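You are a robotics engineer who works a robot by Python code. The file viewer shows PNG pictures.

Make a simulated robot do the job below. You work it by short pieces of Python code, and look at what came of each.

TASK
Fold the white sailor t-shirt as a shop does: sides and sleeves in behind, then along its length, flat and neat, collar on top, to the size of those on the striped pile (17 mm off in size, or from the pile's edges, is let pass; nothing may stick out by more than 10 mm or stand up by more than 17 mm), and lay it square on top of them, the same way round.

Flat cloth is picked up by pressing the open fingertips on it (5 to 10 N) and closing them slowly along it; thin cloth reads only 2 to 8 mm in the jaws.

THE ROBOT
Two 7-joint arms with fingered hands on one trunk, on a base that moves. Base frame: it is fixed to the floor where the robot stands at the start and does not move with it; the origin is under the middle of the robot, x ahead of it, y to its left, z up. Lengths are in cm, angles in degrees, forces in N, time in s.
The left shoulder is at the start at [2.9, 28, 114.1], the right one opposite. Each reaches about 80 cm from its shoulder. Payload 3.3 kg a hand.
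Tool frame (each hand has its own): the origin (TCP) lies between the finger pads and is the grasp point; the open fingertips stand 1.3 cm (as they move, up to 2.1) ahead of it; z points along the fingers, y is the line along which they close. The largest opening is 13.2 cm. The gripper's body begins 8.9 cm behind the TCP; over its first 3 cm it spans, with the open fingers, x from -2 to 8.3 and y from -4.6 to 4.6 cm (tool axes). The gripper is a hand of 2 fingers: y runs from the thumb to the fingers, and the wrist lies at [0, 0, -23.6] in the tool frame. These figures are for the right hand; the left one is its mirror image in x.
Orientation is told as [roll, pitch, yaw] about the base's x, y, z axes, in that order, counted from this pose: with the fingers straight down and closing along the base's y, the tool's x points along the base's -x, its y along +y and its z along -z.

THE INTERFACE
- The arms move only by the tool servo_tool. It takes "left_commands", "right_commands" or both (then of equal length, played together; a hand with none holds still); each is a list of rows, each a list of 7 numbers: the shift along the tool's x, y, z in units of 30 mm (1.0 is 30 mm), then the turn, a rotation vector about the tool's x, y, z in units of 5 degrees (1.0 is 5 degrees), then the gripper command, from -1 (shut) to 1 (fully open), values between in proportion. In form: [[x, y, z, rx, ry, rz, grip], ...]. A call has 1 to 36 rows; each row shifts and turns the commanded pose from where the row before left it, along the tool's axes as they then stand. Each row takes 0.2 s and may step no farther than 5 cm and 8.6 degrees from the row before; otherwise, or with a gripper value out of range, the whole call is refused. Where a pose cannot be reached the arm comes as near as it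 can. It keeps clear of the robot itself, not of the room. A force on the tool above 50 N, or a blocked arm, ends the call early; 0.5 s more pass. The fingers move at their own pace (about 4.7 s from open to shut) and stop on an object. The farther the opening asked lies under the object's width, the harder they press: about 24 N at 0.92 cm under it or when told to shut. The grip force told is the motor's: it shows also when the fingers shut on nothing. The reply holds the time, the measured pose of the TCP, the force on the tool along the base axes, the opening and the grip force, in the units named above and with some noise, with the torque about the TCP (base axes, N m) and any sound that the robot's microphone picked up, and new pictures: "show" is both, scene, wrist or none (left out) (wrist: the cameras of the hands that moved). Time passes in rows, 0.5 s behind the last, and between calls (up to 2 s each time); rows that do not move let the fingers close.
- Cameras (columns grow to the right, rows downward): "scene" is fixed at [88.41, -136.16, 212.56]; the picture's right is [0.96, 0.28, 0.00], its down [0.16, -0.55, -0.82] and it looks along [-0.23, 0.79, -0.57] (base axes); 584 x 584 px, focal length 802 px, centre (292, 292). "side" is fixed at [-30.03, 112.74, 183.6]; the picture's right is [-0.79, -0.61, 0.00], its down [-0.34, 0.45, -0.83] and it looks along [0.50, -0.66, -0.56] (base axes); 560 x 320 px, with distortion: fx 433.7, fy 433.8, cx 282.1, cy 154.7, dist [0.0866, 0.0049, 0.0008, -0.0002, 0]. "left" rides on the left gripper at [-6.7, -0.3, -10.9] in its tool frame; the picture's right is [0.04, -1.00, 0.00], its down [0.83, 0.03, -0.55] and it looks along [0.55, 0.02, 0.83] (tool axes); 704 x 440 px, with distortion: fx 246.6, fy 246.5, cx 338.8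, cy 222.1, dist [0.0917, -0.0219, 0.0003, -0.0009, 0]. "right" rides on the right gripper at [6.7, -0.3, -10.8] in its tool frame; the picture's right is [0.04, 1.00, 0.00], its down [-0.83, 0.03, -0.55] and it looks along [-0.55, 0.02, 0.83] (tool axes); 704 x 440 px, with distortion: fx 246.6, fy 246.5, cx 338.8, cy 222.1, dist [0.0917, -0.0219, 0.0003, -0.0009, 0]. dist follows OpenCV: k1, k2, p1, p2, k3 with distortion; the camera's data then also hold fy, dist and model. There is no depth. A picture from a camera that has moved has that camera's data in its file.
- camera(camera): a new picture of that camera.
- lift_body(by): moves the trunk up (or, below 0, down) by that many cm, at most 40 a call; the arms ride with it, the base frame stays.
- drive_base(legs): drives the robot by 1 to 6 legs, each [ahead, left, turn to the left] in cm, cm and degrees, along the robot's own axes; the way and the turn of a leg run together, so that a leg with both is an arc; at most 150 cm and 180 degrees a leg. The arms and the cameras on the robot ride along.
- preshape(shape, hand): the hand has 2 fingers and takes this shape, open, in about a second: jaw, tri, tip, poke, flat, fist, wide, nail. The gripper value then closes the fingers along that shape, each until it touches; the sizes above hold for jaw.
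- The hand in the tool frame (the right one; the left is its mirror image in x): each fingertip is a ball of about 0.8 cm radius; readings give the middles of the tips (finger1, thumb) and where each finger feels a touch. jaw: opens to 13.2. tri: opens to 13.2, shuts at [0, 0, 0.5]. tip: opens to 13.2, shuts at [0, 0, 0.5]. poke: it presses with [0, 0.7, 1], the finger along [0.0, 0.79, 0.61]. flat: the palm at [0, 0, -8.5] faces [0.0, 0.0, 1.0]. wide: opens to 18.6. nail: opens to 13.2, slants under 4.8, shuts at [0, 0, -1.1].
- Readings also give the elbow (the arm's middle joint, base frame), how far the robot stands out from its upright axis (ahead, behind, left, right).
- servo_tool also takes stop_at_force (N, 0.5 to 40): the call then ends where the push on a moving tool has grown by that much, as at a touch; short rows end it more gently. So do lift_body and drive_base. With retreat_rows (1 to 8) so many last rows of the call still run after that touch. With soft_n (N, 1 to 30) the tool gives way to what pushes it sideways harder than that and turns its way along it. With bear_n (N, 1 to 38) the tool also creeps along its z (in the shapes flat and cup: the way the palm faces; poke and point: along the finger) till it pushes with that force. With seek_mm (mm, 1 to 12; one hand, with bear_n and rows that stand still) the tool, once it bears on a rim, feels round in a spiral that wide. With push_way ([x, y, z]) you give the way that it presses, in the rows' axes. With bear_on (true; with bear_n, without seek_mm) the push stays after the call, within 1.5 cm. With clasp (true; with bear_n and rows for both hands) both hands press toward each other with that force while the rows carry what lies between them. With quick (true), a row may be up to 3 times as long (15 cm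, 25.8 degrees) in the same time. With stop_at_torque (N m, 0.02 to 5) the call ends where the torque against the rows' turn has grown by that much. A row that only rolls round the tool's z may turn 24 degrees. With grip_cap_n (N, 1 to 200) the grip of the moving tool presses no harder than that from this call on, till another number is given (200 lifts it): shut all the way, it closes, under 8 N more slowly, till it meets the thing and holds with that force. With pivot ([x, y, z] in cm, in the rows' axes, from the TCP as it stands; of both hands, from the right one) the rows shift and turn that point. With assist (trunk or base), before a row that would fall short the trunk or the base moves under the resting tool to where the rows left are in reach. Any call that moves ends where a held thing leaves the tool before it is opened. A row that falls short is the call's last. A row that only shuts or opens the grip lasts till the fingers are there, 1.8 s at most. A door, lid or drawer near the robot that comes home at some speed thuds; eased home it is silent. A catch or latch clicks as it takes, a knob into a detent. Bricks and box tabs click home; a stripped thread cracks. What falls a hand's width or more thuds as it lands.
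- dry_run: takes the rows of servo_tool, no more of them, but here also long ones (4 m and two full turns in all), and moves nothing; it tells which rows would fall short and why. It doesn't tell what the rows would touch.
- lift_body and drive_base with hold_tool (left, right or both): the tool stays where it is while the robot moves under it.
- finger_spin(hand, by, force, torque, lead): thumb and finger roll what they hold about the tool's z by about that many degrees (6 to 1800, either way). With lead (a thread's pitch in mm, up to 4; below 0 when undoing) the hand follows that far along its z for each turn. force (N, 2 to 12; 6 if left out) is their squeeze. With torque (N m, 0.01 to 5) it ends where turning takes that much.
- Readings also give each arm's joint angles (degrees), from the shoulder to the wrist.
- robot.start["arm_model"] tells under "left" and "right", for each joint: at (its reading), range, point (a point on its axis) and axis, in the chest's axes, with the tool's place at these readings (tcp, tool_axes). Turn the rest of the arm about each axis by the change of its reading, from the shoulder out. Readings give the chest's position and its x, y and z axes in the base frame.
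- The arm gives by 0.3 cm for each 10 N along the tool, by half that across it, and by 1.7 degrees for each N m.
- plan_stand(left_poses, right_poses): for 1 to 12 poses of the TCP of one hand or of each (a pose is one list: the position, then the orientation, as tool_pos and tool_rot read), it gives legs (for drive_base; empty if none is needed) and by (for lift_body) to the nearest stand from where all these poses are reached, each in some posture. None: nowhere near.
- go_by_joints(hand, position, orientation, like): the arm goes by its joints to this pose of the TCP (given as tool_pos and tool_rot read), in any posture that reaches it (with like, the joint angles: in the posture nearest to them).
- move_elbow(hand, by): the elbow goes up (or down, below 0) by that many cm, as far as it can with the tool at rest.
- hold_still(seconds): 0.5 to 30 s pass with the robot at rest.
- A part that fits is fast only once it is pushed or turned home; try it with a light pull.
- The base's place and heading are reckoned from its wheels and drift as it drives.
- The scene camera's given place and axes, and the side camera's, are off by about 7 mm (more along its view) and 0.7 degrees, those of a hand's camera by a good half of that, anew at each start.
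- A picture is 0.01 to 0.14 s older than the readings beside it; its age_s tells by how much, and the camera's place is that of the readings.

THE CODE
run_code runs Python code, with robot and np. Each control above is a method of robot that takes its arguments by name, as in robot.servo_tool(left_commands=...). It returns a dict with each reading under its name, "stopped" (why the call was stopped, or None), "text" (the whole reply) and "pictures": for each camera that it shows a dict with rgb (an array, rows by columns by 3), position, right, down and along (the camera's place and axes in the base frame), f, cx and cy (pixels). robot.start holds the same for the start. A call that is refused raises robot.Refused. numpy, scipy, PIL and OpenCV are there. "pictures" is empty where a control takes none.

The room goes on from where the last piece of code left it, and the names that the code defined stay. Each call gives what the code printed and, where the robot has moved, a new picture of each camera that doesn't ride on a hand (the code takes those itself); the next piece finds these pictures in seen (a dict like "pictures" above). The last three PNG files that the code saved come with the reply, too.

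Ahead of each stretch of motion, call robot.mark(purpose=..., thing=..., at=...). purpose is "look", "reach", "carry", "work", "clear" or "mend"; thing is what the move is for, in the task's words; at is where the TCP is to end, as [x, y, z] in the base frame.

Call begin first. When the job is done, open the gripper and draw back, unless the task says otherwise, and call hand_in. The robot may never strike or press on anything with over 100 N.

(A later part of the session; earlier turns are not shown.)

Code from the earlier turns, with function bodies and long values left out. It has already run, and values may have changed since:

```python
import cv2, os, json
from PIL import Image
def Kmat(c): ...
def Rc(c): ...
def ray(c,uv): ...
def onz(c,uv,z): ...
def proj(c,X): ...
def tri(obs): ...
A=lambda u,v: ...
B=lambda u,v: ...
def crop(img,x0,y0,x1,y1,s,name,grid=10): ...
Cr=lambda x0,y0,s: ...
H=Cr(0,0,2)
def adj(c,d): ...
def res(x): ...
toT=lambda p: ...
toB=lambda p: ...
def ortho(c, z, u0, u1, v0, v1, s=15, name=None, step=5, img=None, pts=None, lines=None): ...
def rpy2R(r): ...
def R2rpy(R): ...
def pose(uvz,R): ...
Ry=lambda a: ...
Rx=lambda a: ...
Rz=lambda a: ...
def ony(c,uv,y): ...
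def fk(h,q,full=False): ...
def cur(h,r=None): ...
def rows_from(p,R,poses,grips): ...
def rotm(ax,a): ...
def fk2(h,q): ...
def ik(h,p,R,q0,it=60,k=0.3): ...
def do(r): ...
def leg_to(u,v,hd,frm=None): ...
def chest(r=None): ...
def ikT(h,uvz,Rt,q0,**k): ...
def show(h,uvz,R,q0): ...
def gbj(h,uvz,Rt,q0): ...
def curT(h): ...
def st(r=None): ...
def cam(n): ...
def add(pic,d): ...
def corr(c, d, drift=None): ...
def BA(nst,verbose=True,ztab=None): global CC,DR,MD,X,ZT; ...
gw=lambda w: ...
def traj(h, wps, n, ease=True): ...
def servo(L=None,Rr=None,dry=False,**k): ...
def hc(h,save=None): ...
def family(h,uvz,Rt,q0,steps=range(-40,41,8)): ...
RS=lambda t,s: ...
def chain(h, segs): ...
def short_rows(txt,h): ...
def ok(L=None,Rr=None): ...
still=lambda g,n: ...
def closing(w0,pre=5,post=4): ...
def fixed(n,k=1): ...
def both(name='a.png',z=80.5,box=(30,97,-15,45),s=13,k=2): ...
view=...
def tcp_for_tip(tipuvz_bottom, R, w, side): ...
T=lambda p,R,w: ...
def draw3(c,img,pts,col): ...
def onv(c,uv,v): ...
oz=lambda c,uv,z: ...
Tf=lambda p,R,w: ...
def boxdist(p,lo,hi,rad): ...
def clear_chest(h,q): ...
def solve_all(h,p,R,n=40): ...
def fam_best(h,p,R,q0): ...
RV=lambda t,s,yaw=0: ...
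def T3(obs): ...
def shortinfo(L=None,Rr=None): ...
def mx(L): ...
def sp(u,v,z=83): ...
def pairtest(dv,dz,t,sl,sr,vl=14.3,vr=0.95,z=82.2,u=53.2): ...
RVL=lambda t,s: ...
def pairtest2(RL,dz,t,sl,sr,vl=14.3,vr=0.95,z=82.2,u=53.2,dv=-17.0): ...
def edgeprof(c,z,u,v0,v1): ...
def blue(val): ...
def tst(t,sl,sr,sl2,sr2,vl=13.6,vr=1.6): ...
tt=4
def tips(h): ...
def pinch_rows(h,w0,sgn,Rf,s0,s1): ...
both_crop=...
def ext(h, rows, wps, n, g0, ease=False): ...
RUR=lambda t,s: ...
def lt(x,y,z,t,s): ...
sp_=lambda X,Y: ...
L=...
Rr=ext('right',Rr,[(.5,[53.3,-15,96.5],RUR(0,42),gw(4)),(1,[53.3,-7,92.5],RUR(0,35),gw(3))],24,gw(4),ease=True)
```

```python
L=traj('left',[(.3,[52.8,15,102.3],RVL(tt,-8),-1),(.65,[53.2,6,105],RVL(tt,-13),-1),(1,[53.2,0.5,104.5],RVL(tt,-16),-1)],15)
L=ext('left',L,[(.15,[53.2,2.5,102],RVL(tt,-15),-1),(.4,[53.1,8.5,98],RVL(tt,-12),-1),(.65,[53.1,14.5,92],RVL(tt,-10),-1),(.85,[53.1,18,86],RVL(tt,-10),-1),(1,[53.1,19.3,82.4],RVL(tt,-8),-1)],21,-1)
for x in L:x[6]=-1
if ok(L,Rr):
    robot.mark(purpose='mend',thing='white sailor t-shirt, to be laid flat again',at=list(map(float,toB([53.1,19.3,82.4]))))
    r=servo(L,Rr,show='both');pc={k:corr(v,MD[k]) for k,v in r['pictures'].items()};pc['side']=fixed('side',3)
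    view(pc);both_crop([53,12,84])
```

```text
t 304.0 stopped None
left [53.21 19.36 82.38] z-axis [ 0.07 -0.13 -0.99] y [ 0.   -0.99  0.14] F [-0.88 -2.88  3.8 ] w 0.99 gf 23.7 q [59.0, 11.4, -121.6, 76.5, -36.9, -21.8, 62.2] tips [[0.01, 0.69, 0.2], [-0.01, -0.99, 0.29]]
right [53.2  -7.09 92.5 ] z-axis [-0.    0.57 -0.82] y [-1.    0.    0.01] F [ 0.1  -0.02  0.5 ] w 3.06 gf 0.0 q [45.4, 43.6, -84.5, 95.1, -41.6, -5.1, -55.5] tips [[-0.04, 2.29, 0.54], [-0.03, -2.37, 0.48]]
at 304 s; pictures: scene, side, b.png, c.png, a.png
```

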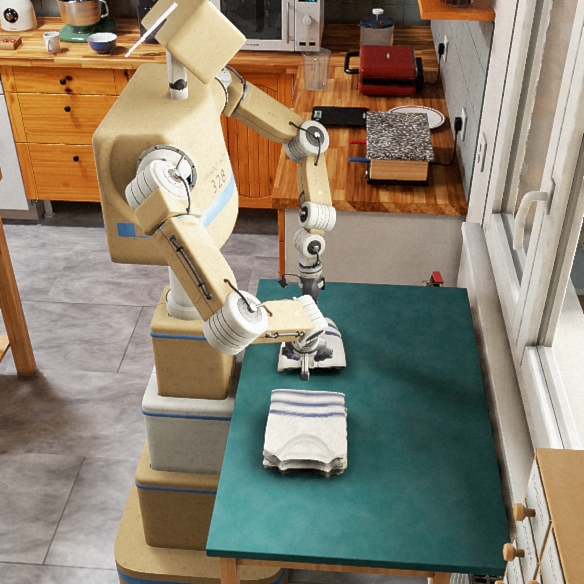

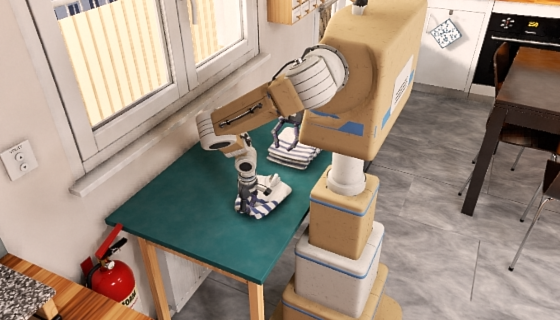

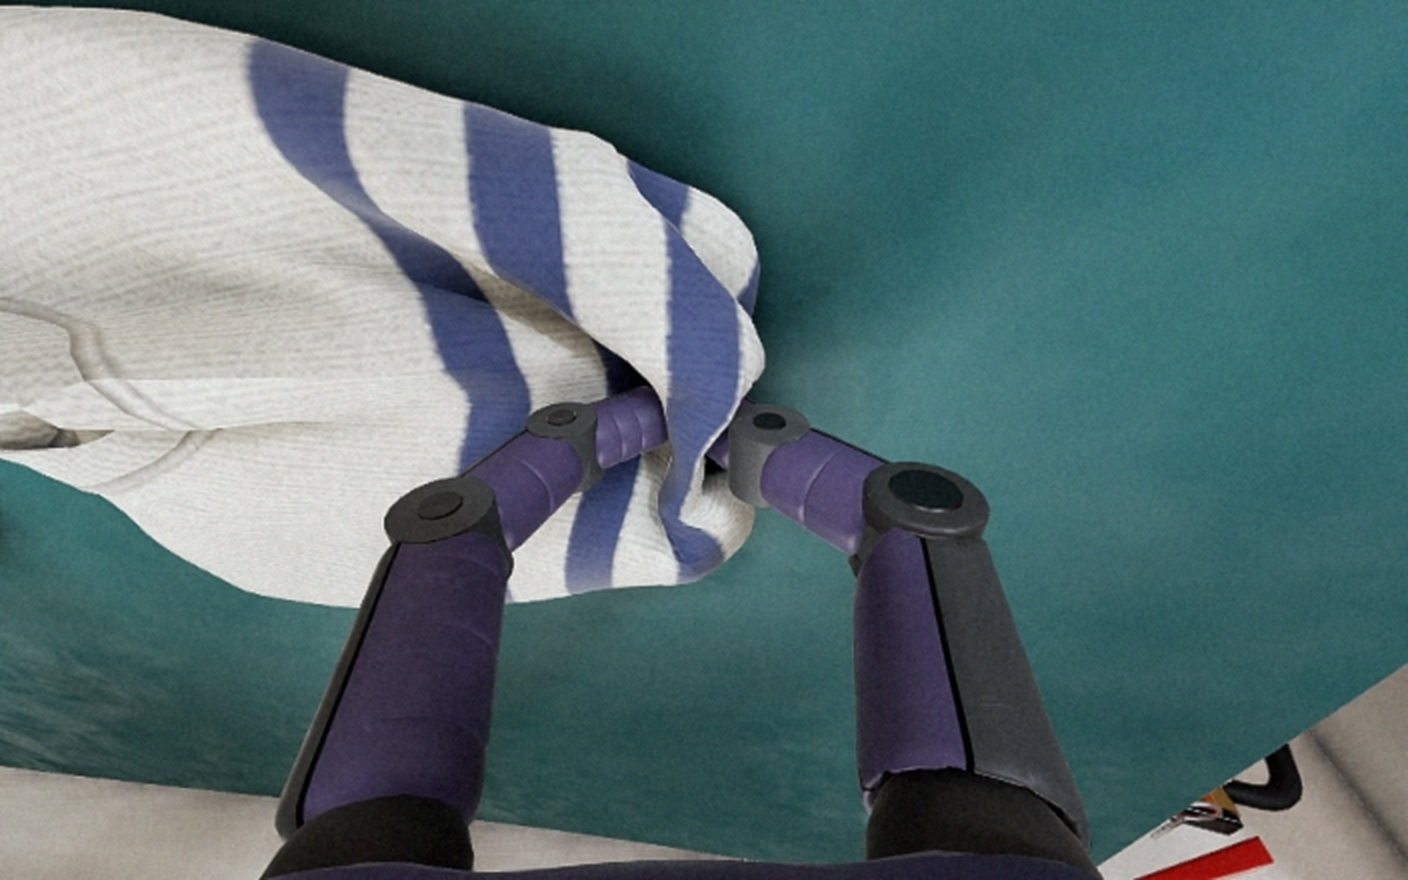

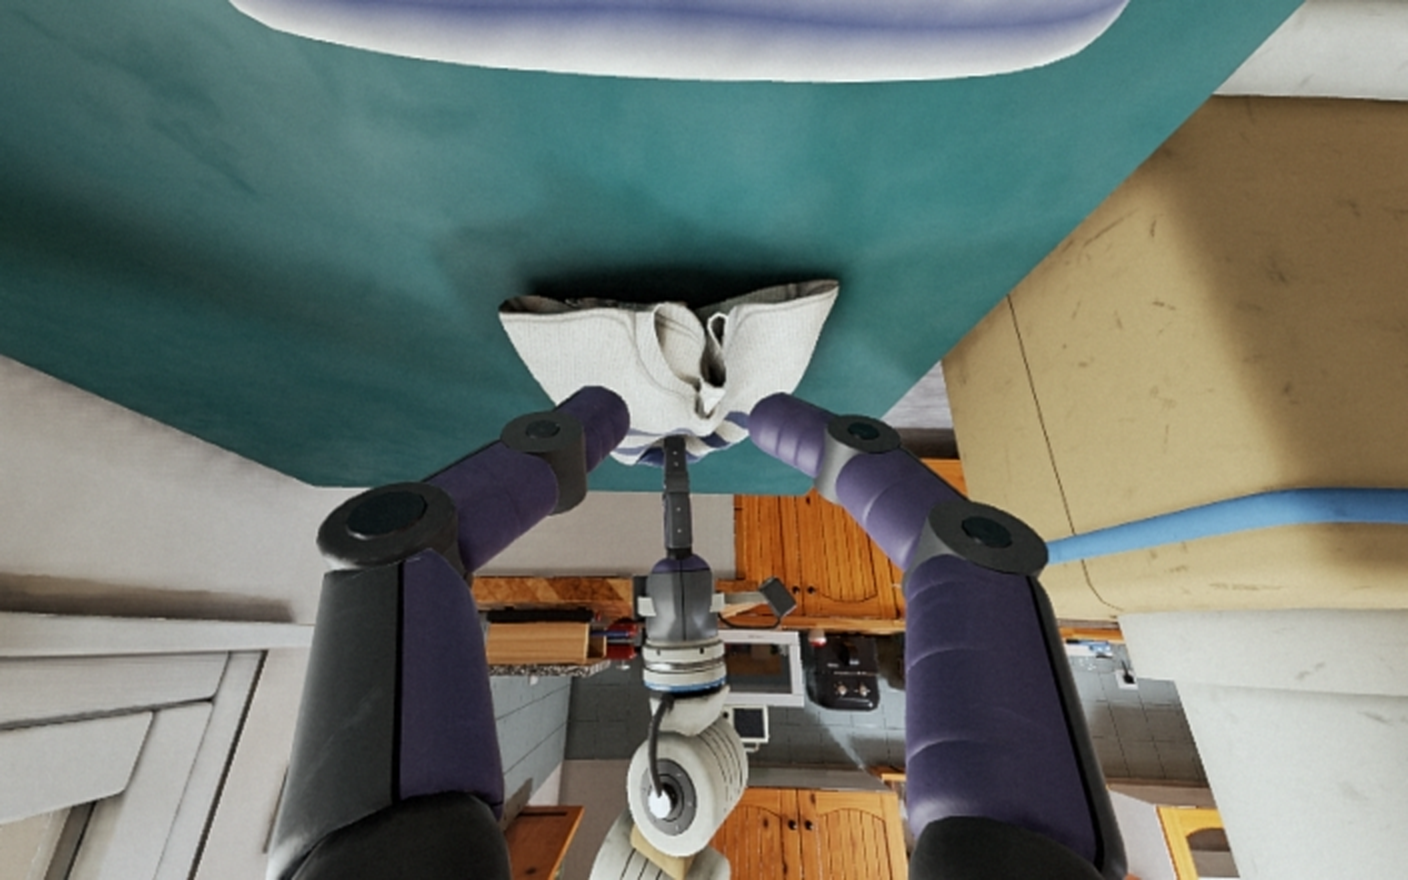

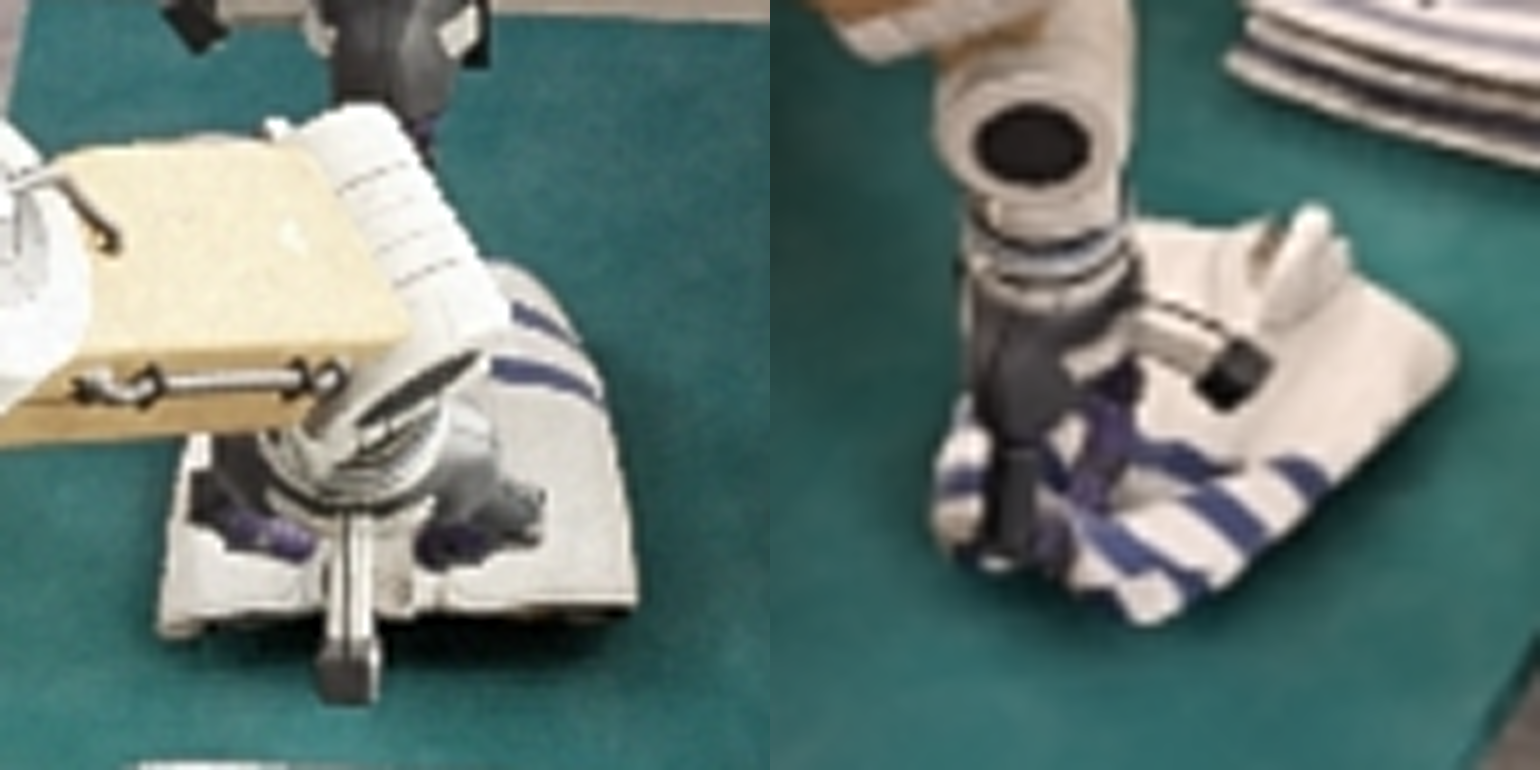

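```python
im=pc['right']['rgb'][120:250,230:440][::-1,::-1].astype('f4')/255
im=(np.clip(im,0,1)**0.55*255).astype(np.uint8)
Image.fromarray(cv2.resize(im,None,fx=7,fy=7,interpolation=cv2.INTER_CUBIC)).save('a.png')
cR=pc['right'];print(toT(cR['position']))
a=proj(pc['scene'],toB([53,12,84]))[0].astype(int);b=proj(pc['side'],toB([53,12,84]))[0].astype(int)
sc_=lambda X,Y:(a[0]-55+X/7-.43,a[1]-55+Y/7-.43);sp_=lambda X,Y:(b[0]-42+(X-770)/9.167-.45,b[1]-42+Y/9.167-.45)
print('near sh',T3([(pc['side'],sp_(1455,355)),(cR,H(838,283))]),T3([(pc['scene'],sc_(160,632)),(cR,H(838,283))]))
print('far sh',T3([(pc['scene'],sc_(638,603)),(cR,H(500,312))]))
print('pleat',T3([(pc['side'],sp_(1312,207)),(cR,H(712,385))]))
```

```text
[ 53.75 -18.69  97.52]
near sh (array([45.42,  1.47, 80.64]), [0.08, 0.08]) (array([45.23,  1.78, 80.45]), [0.07, 0.07])
far sh (array([62.35,  2.93, 82.05]), [0.03, 0.03])
pleat (array([51.7 ,  1.85, 86.38]), [0.06, 0.06])
at 304 s; pictures: a.png
```

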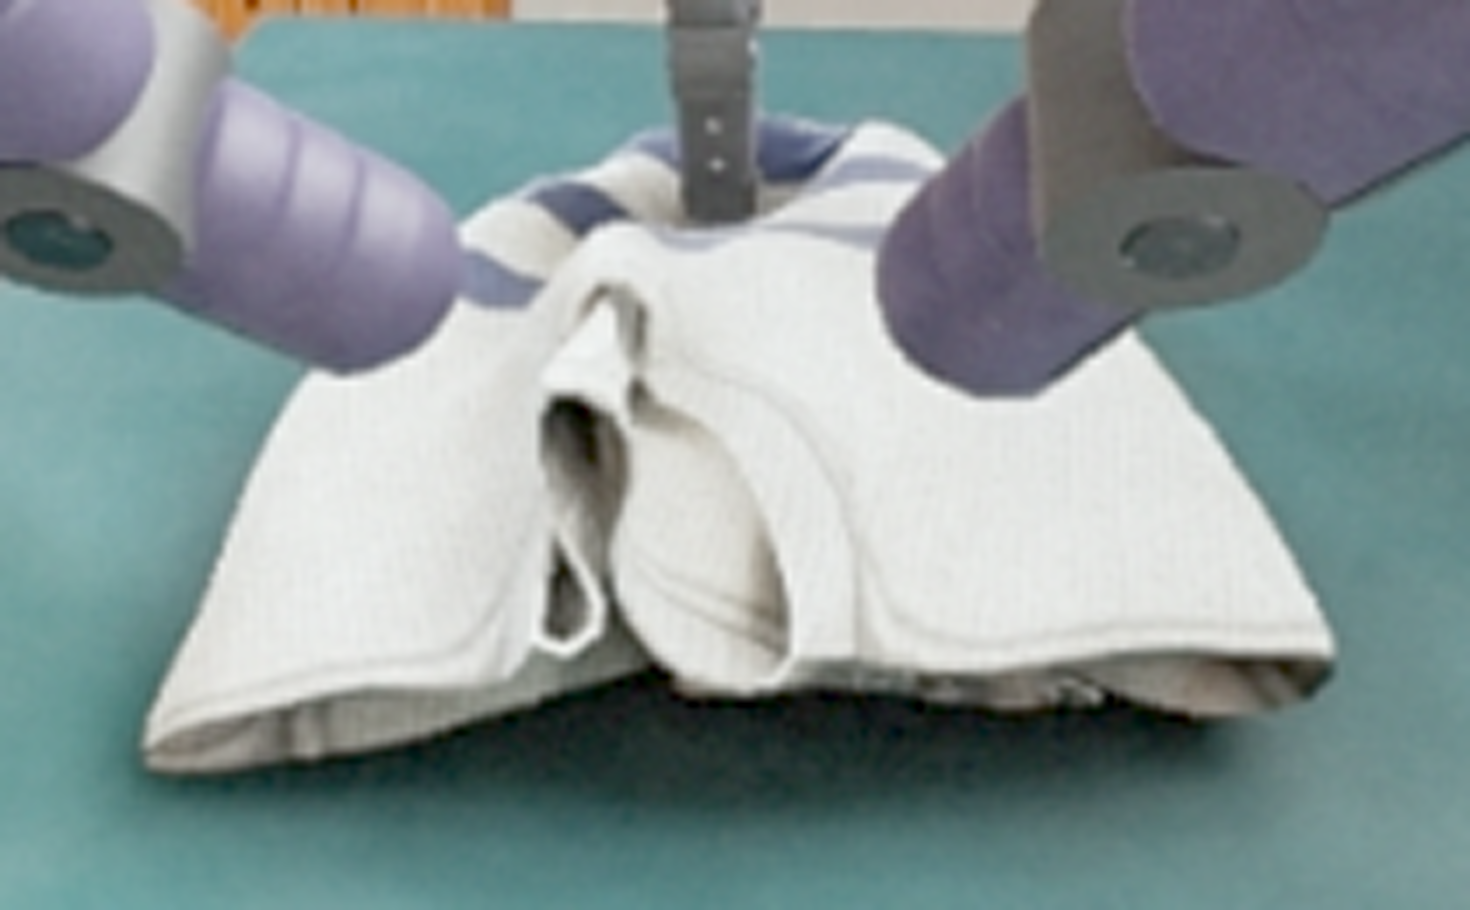

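```python
sc=pc['scene']
for z in(88,92):print('counter edge',z,np.round(oz(sc,(275,207),z)),np.round(oz(sc,(460,213),z)))
print('counter foot',np.round(oz(pc['side'],(0,240),90)),np.round(oz(pc['side'],(85,315),90)))
L=traj('left',[(.25,[53.1,27,91],RVL(tt,-8),-1),(.5,[53.1,40,101],RVL(tt,-4),-1),(.75,[53.1,54,103],RVL(tt,0),-1),(1,[53.1,54.5,88],RVL(tt,2),-1)],30)
for x in L:x[6]=-1
L2=ext('left',L,[(.3,[53.1,44,85.5],RVL(tt,4),-1),(.8,[53.1,25,84],RVL(tt,4),-1),(1,[53.1,18.5,82.8],RVL(tt,2),-1)],6,-1)
print(mx(L),shortinfo(L2))
```

```text
counter edge 88 [38. 72. 88.] [97. 73. 88.]
counter edge 92 [39. 65. 92.] [95. 66. 92.]
counter foot [107.  69.  90.] [66. 77. 90.]
(3.84, 1.11) ok
at 304 s; pictures: scene, side
```

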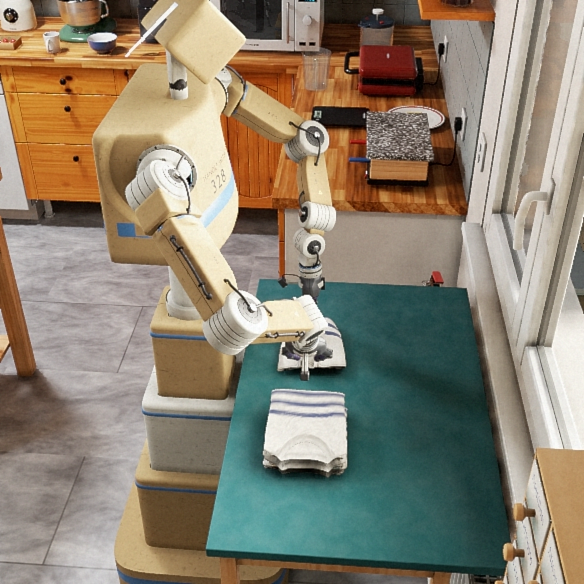

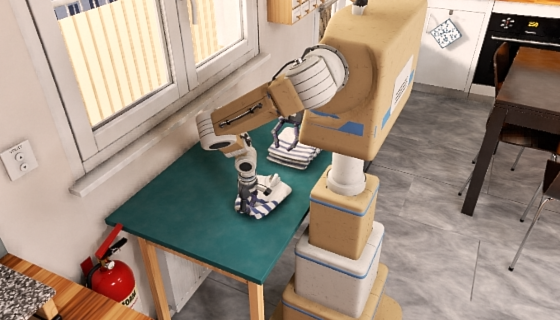

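```python
robot.mark(purpose='mend',thing='white sailor t-shirt, to be drawn flat over the table edge',at=list(map(float,toB([53.1,18.5,82.8]))))
L=traj('left',[(.25,[53.1,27,91],RVL(tt,-8),-1),(.5,[53.1,40,101],RVL(tt,-4),-1),(.75,[53.1,54,103],RVL(tt,0),-1),(1,[53.1,54,88],RVL(tt,2),-1)],32)
for x in L:x[6]=-1
if ok(L):
    r=servo(L,show='both');pc={k:corr(v,MD[k]) for k,v in r['pictures'].items()};pc['side']=fixed('side')
    view(pc);both_crop([53,52,79]);print(toT(r['left_elbow']))
```

```text
t 311.4 stopped None
left [53.04 53.93 88.02] z-axis [ 0.08  0.03 -1.  ] y [-0.   -1.   -0.03] F [-1.33 -2.08  2.6 ] w 0.96 gf 24.0 q [66.8, 59.9, -121.0, 87.3, -35.2, -13.1, 25.6] tips [[0.01, 0.69, 0.2], [-0.01, -0.99, 0.29]]
right [53.23 -6.9  92.53] z-axis [-0.    0.57 -0.82] y [-1.    0.    0.01] F [-0.24 -0.16  0.3 ] w 3.06 gf 0.0 q [45.4, 43.4, -84.5, 94.7, -41.6, -5.0, -55.6] tips [[-0.04, 2.29, 0.54], [-0.03, -2.37, 0.48]]
[ 39.92  59.43 134.5 ]
at 313 s; pictures: scene, side, b.png, a.png
```

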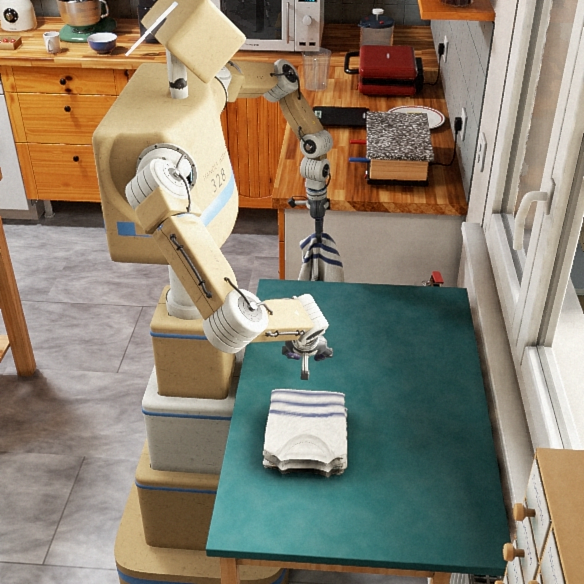

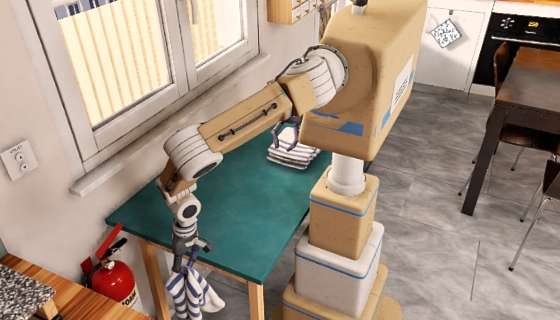

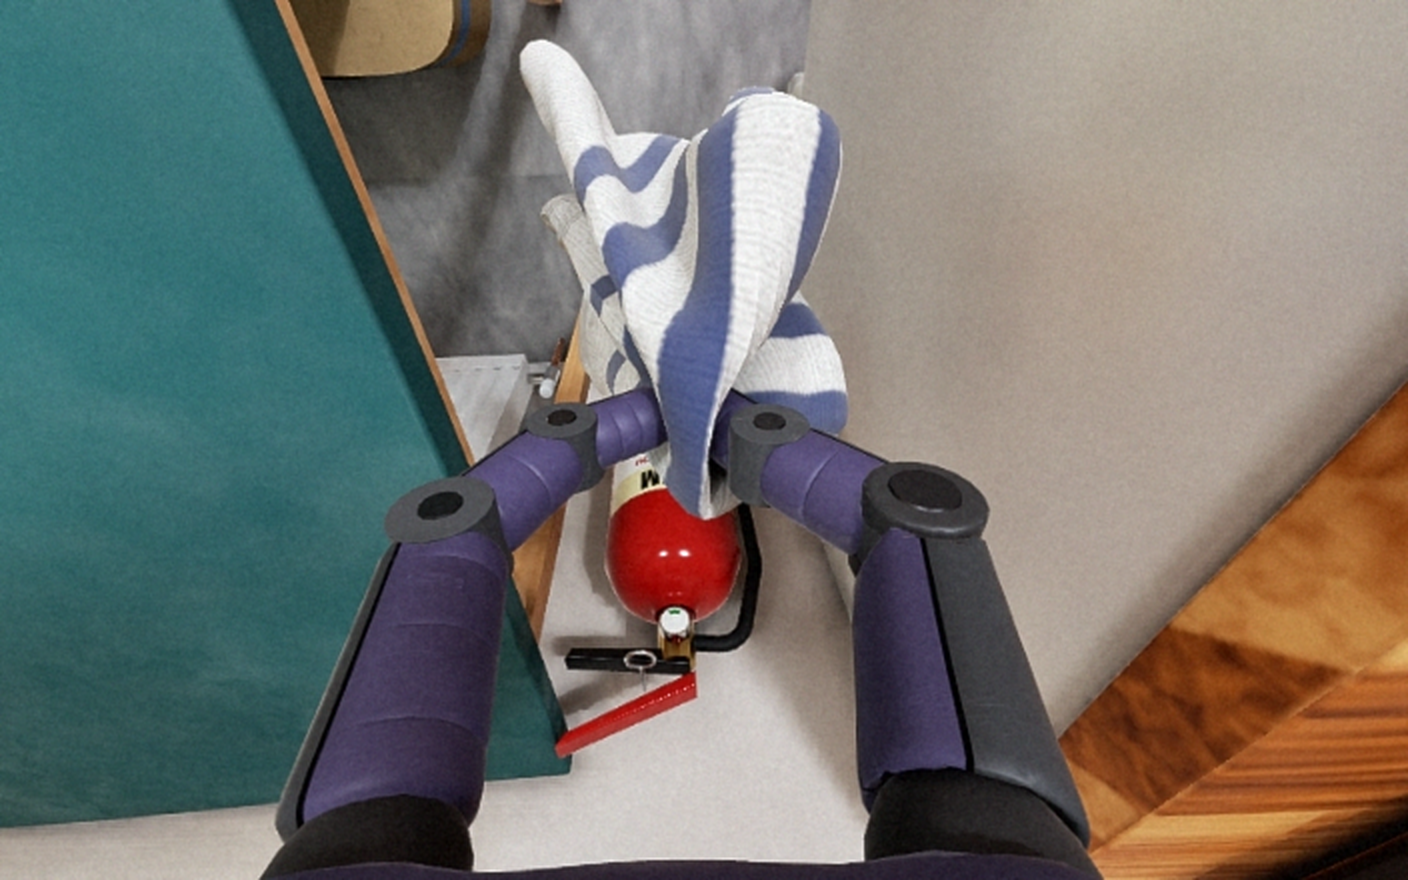

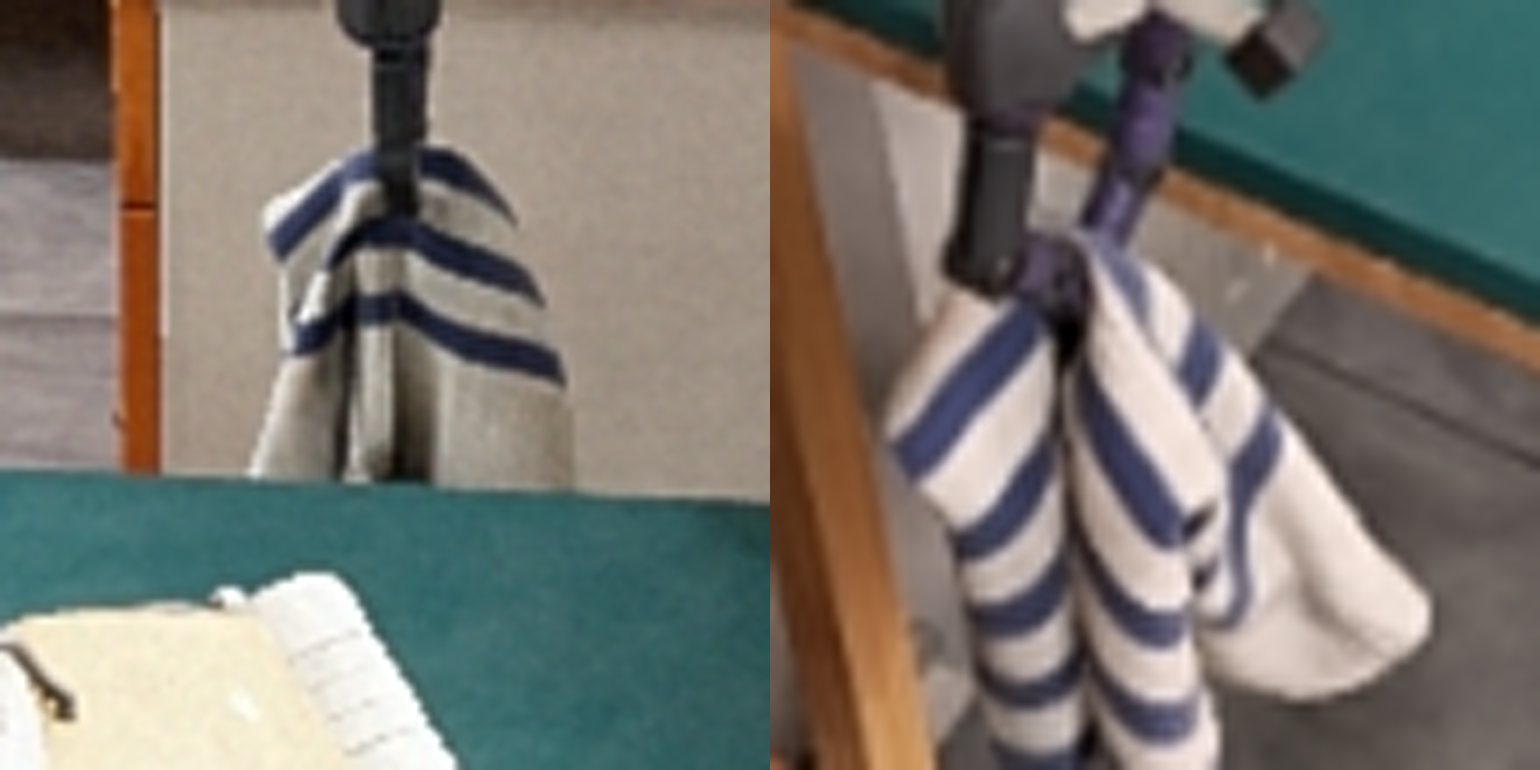

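```python
L=traj('left',[(.2,[53.1,46,85.2],RVL(tt,4),-1),(.45,[53.1,37,84.2],RVL(tt,6),-1),(.8,[53.1,24,83.6],RVL(tt,4),-1),(1,[53.1,18.5,82.8],RVL(tt,2),-1)],26)
for x in L:x[6]=-1
if ok(L):
    r=servo(L,show='both');pc={k:corr(v,MD[k]) for k,v in r['pictures'].items()};pc['side']=fixed('side',3);pc['right']=hc('right')
    view(pc,box=(36,72,5,47),z=82,s=20)
```

```text
t 321.1 stopped None
left [53.25 18.53 82.78] z-axis [ 0.07  0.04 -1.  ] y [ 0.   -1.   -0.04] F [-0.92 -2.06  2.8 ] w 0.96 gf 24.6 q [53.3, 3.6, -108.8, 66.2, -55.7, -29.9, 61.1] tips [[0.01, 0.69, 0.2], [-0.01, -0.99, 0.29]]
right [53.24 -7.07 92.5 ] z-axis [-0.    0.57 -0.82] y [-1.    0.    0.01] F [ 0.06 -0.22  0.5 ] w 3.06 gf 0.0 q [45.4, 43.5, -84.5, 94.9, -41.6, -5.1, -55.5] tips [[-0.04, 2.29, 0.54], [-0.03, -2.37, 0.48]]
at 321 s; pictures: scene, side, a.png, b.png, c.png
```

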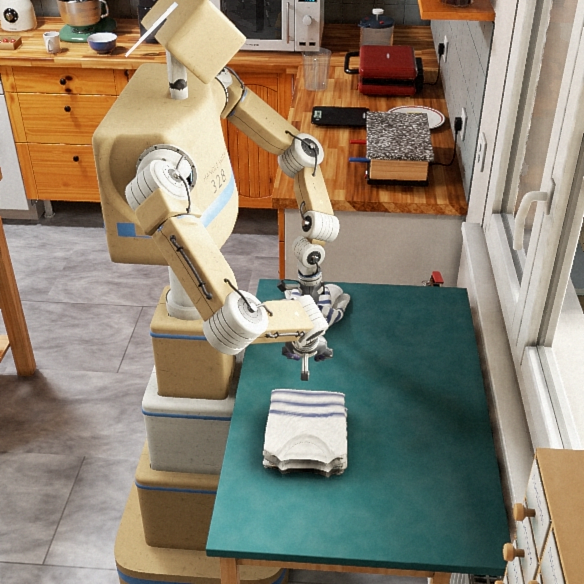

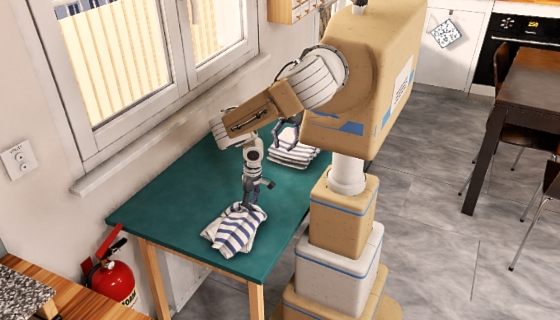

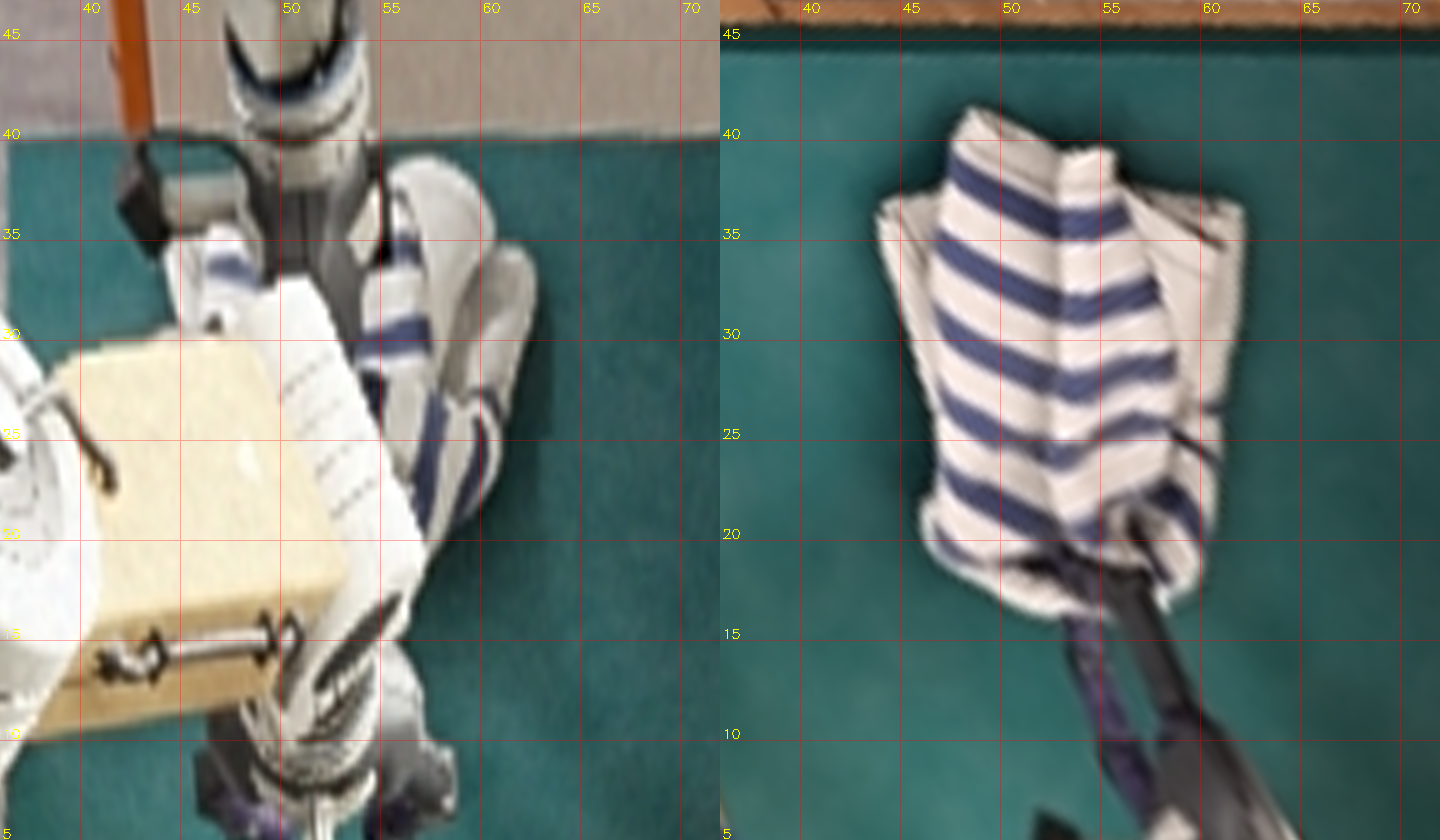

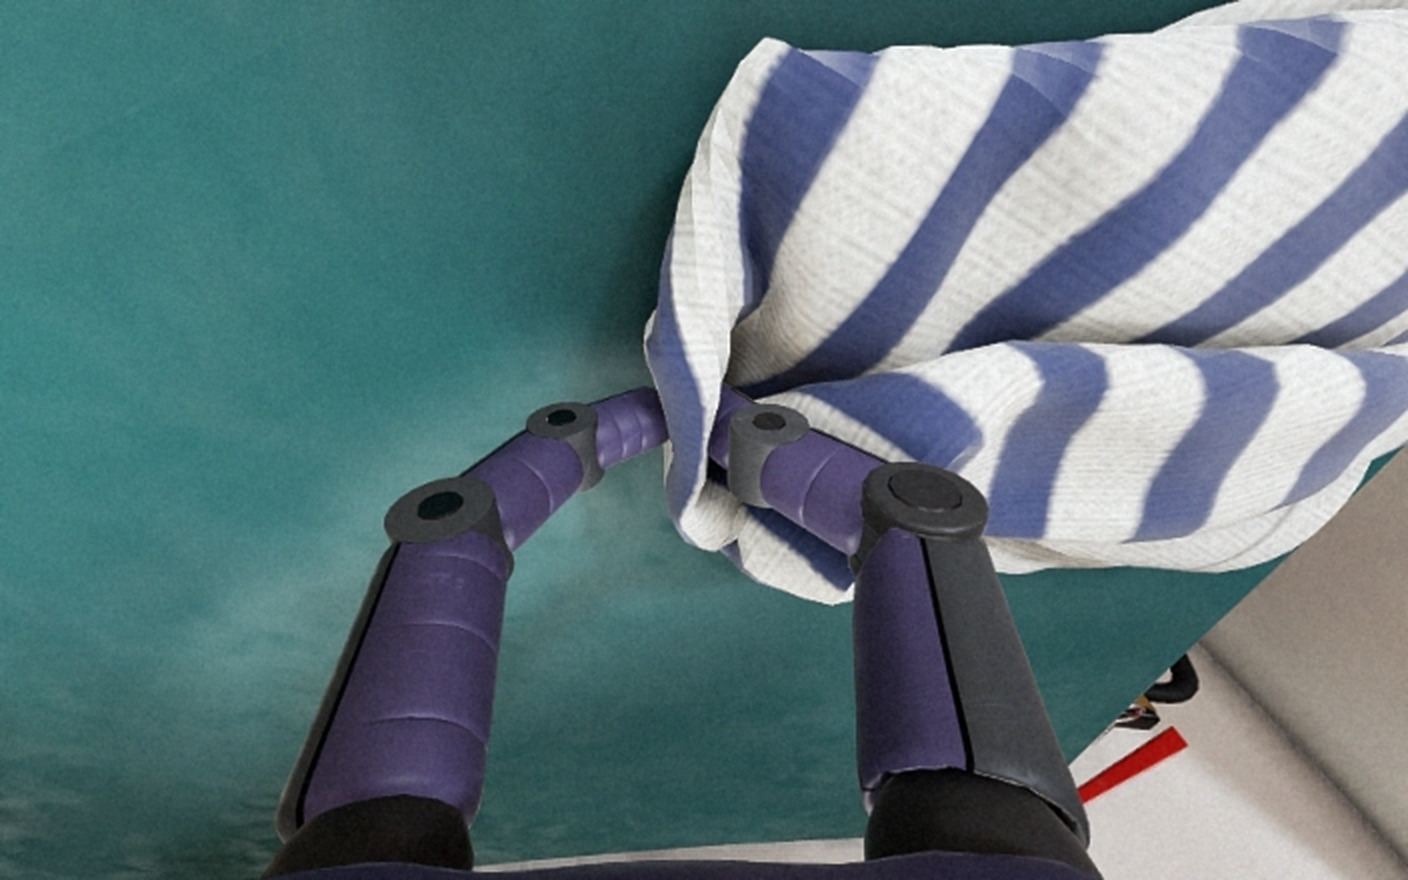

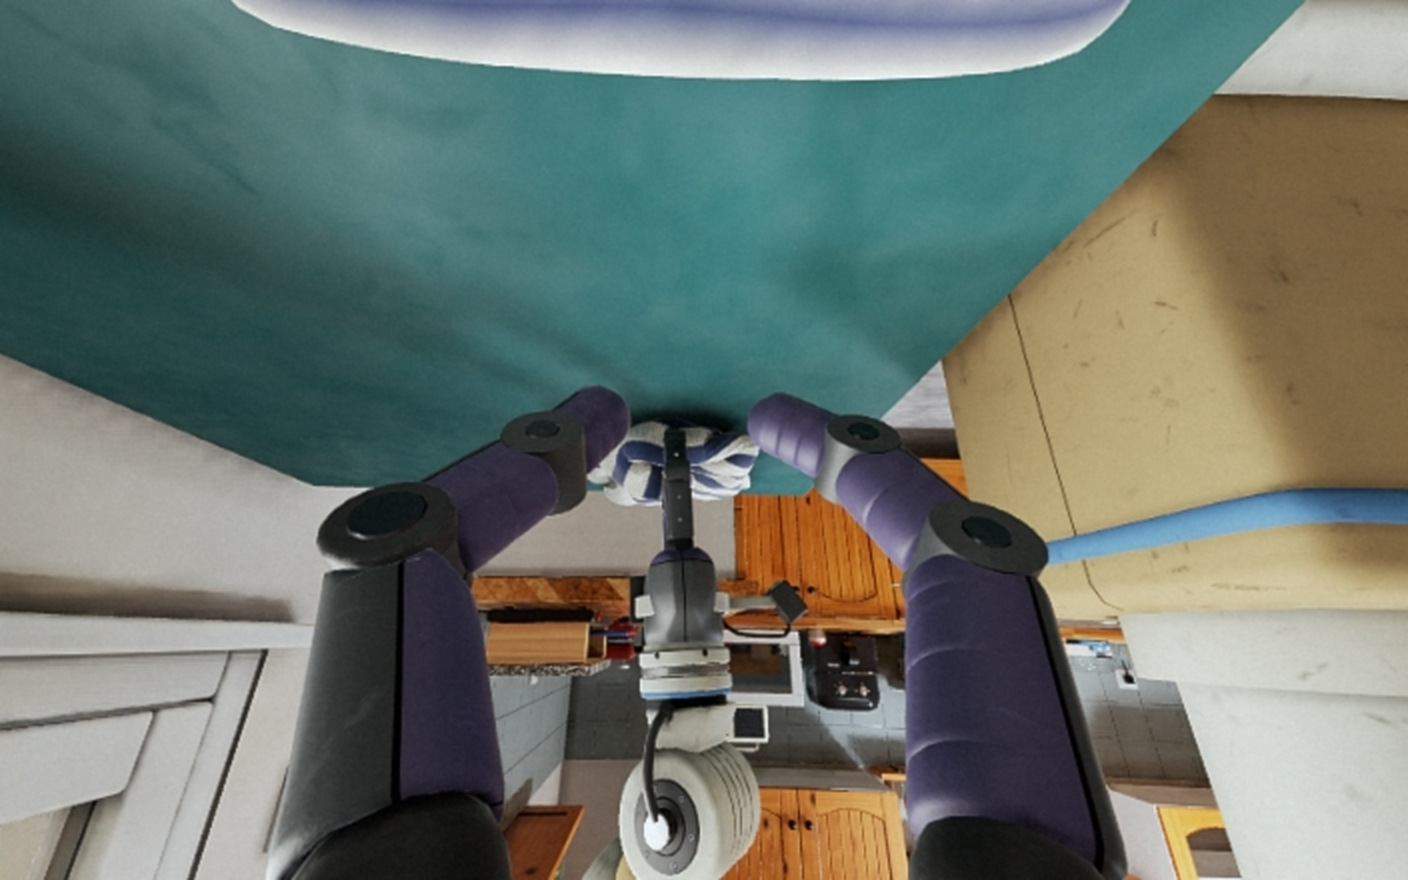

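```python
L=traj('left',[(.25,[53.2,18.2,83.2],RVL(tt,0),gw(3.5)),(.55,[53.2,19,90],RVL(tt,0),gw(4)),(1,[52,33,95],RVL(0,0),gw(4))],20,ease=False)
if ok(L):
    robot.mark(purpose='mend',thing='hem of the white sailor t-shirt',at=list(map(float,toB([52,37,85]))))
    r=servo(L,show='both');pc={k:corr(v,MD[k]) for k,v in r['pictures'].items()};pc['side']=fixed('side',3)
    view(pc,box=(36,72,5,47),z=83,s=20)
```

```text
t 325.9 stopped None
left [51.96 33.15 95.01] z-axis [ 0.   -0.01 -1.  ] y [ 0.   -1.    0.01] F [-0.71 -2.    2.6 ] w 3.96 gf 0.0 q [67.1, 39.5, -101.6, 109.0, -69.7, -25.1, 66.9] tips [[0.05, 2.76, 0.41], [0.01, -2.9, 0.47]]
right [53.24 -7.   92.51] z-axis [-0.    0.57 -0.82] y [-1.    0.    0.01] F [ 0.08 -0.12  0.4 ] w 3.06 gf 0.2 q [45.4, 43.4, -84.5, 94.8, -41.5, -5.0, -55.6] tips [[-0.04, 2.29, 0.54], [-0.03, -2.37, 0.48]]
at 326 s; pictures: scene, side, a.png, b.png
```

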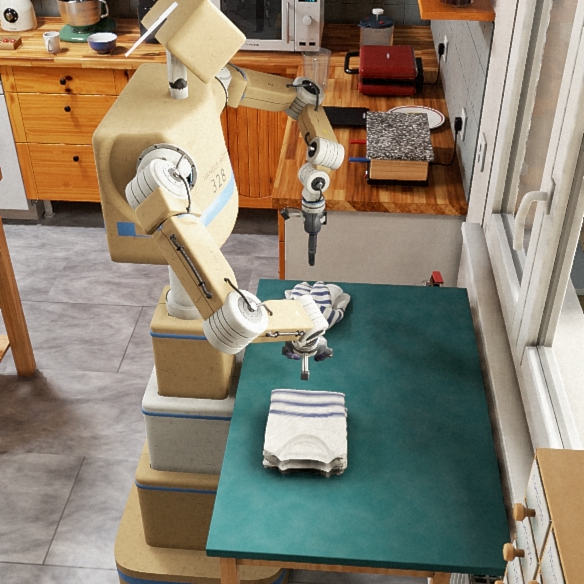

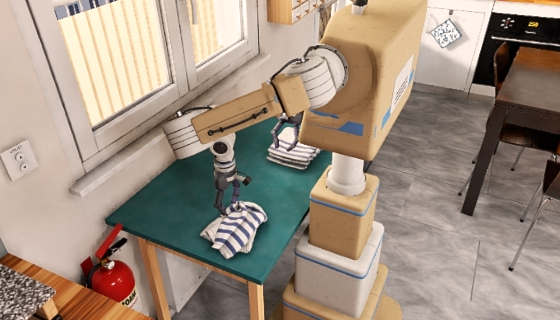

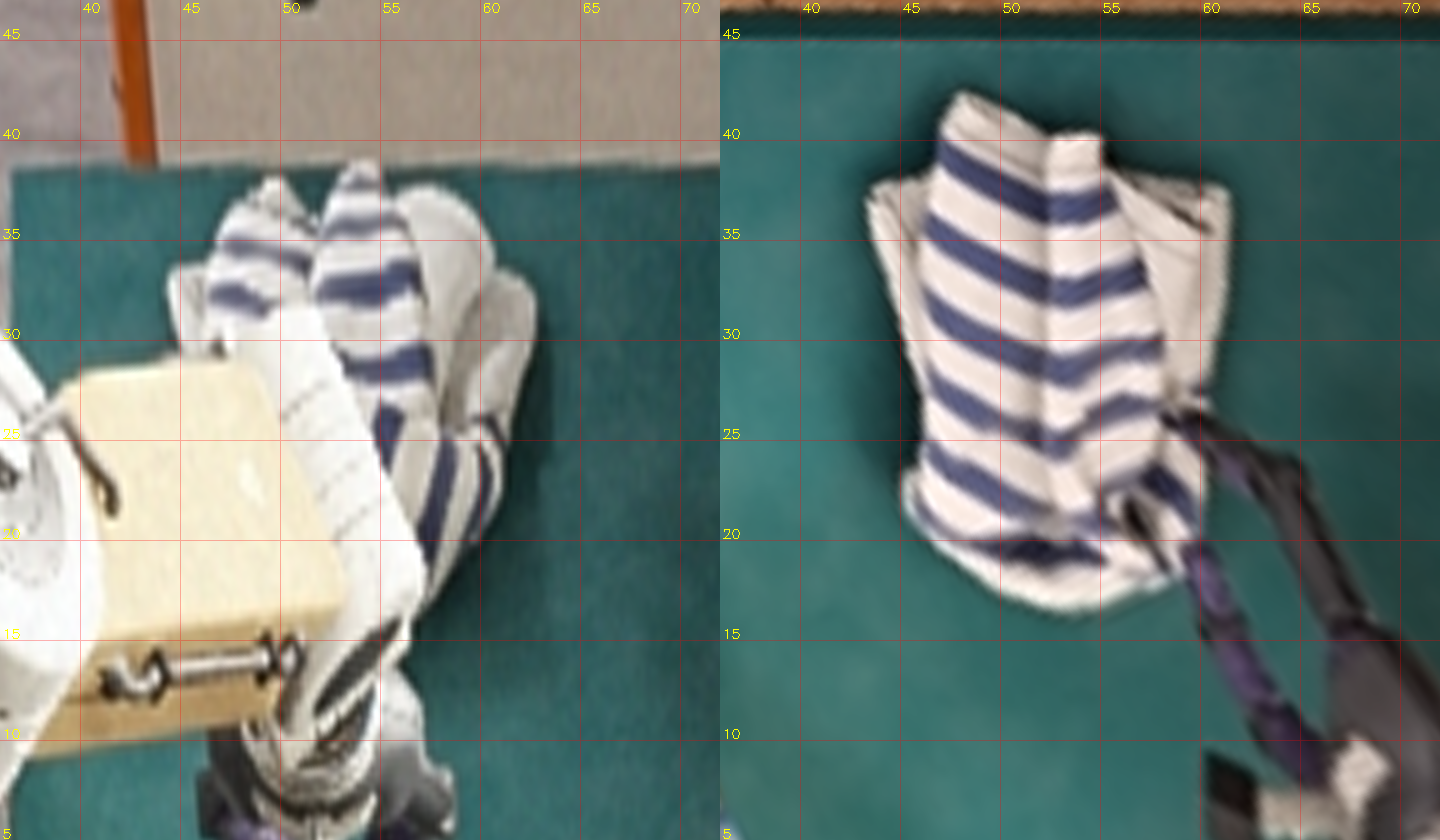

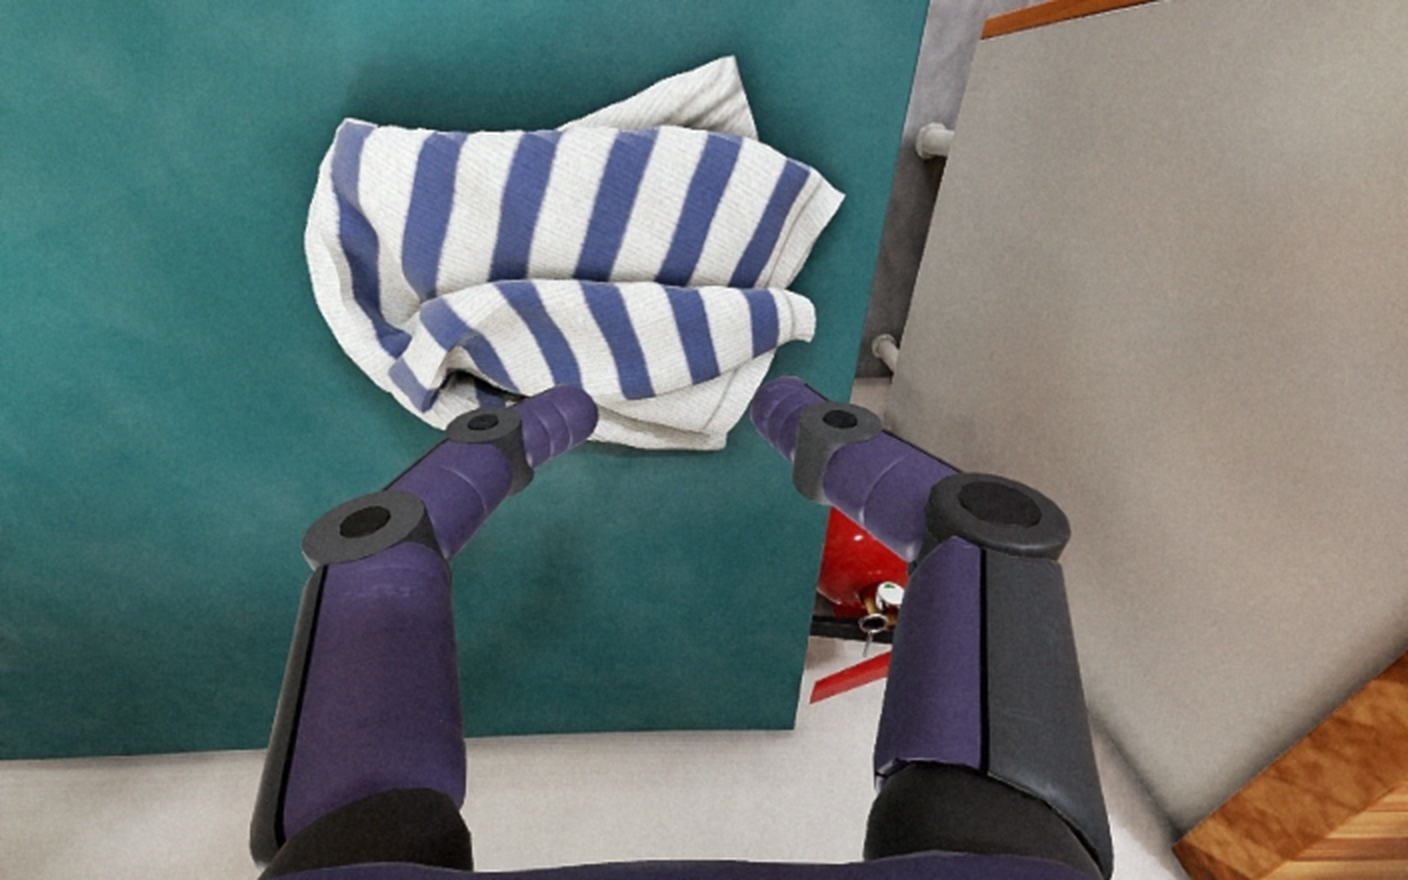

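```python
cL=pc['left'];sc=pc['scene'];sd=pc['side']
P=lambda c,u,v,z=83:proj(c,toB([u,v,z]))[0]
print('far lobe end',T3([(sd,P(sd,53.8,40.3)),(cL,H(813,318))]),T3([(sc,P(sc,54,39)),(cL,H(813,318))]))
print('near corner',T3([(sd,P(sd,48.2,42.4)),(cL,H(845,195))]),T3([(sc,P(sc,49.6,38.2)),(cL,H(845,195))]))
print('near shoulder',T3([(sd,P(sd,43.5,37.5)),(cL,H(734,56))]))
print('far shoulder',T3([(sd,P(sd,61,37.5)),(cL,H(724,448))]))
print('far lobe stripe1',T3([(sd,P(sd,54,36.7)),(cL,H(762,320))]))
crop(cL['rgb'],150,20,440,240,5,'a.png',grid=0)
b=proj(sd,toB([53,30,83]))[0].astype(int);crop(sd['rgb'],b[0]-42,b[1]-35,b[0]+42,b[1]+35,14,'b.png',grid=0)
```

```text
far lobe end (array([54.14, 39.75, 82.26]), [0.1, 0.1]) (array([53.96, 39.65, 82.54]), [0.02, 0.02])
near corner (array([49.16, 40.81, 80.89]), [0.2, 0.2]) (array([49.2, 40.7, 81.2]), [0.27, 0.27])
near shoulder (array([44.32, 35.7 , 80.9 ]), [0.28, 0.28])
far shoulder (array([62.58, 35.72, 80.76]), [0.05, 0.05])
far lobe stripe1 (array([53.67, 37.06, 83.45]), [0.05, 0.05])
at 326 s; pictures: a.png, b.png
```

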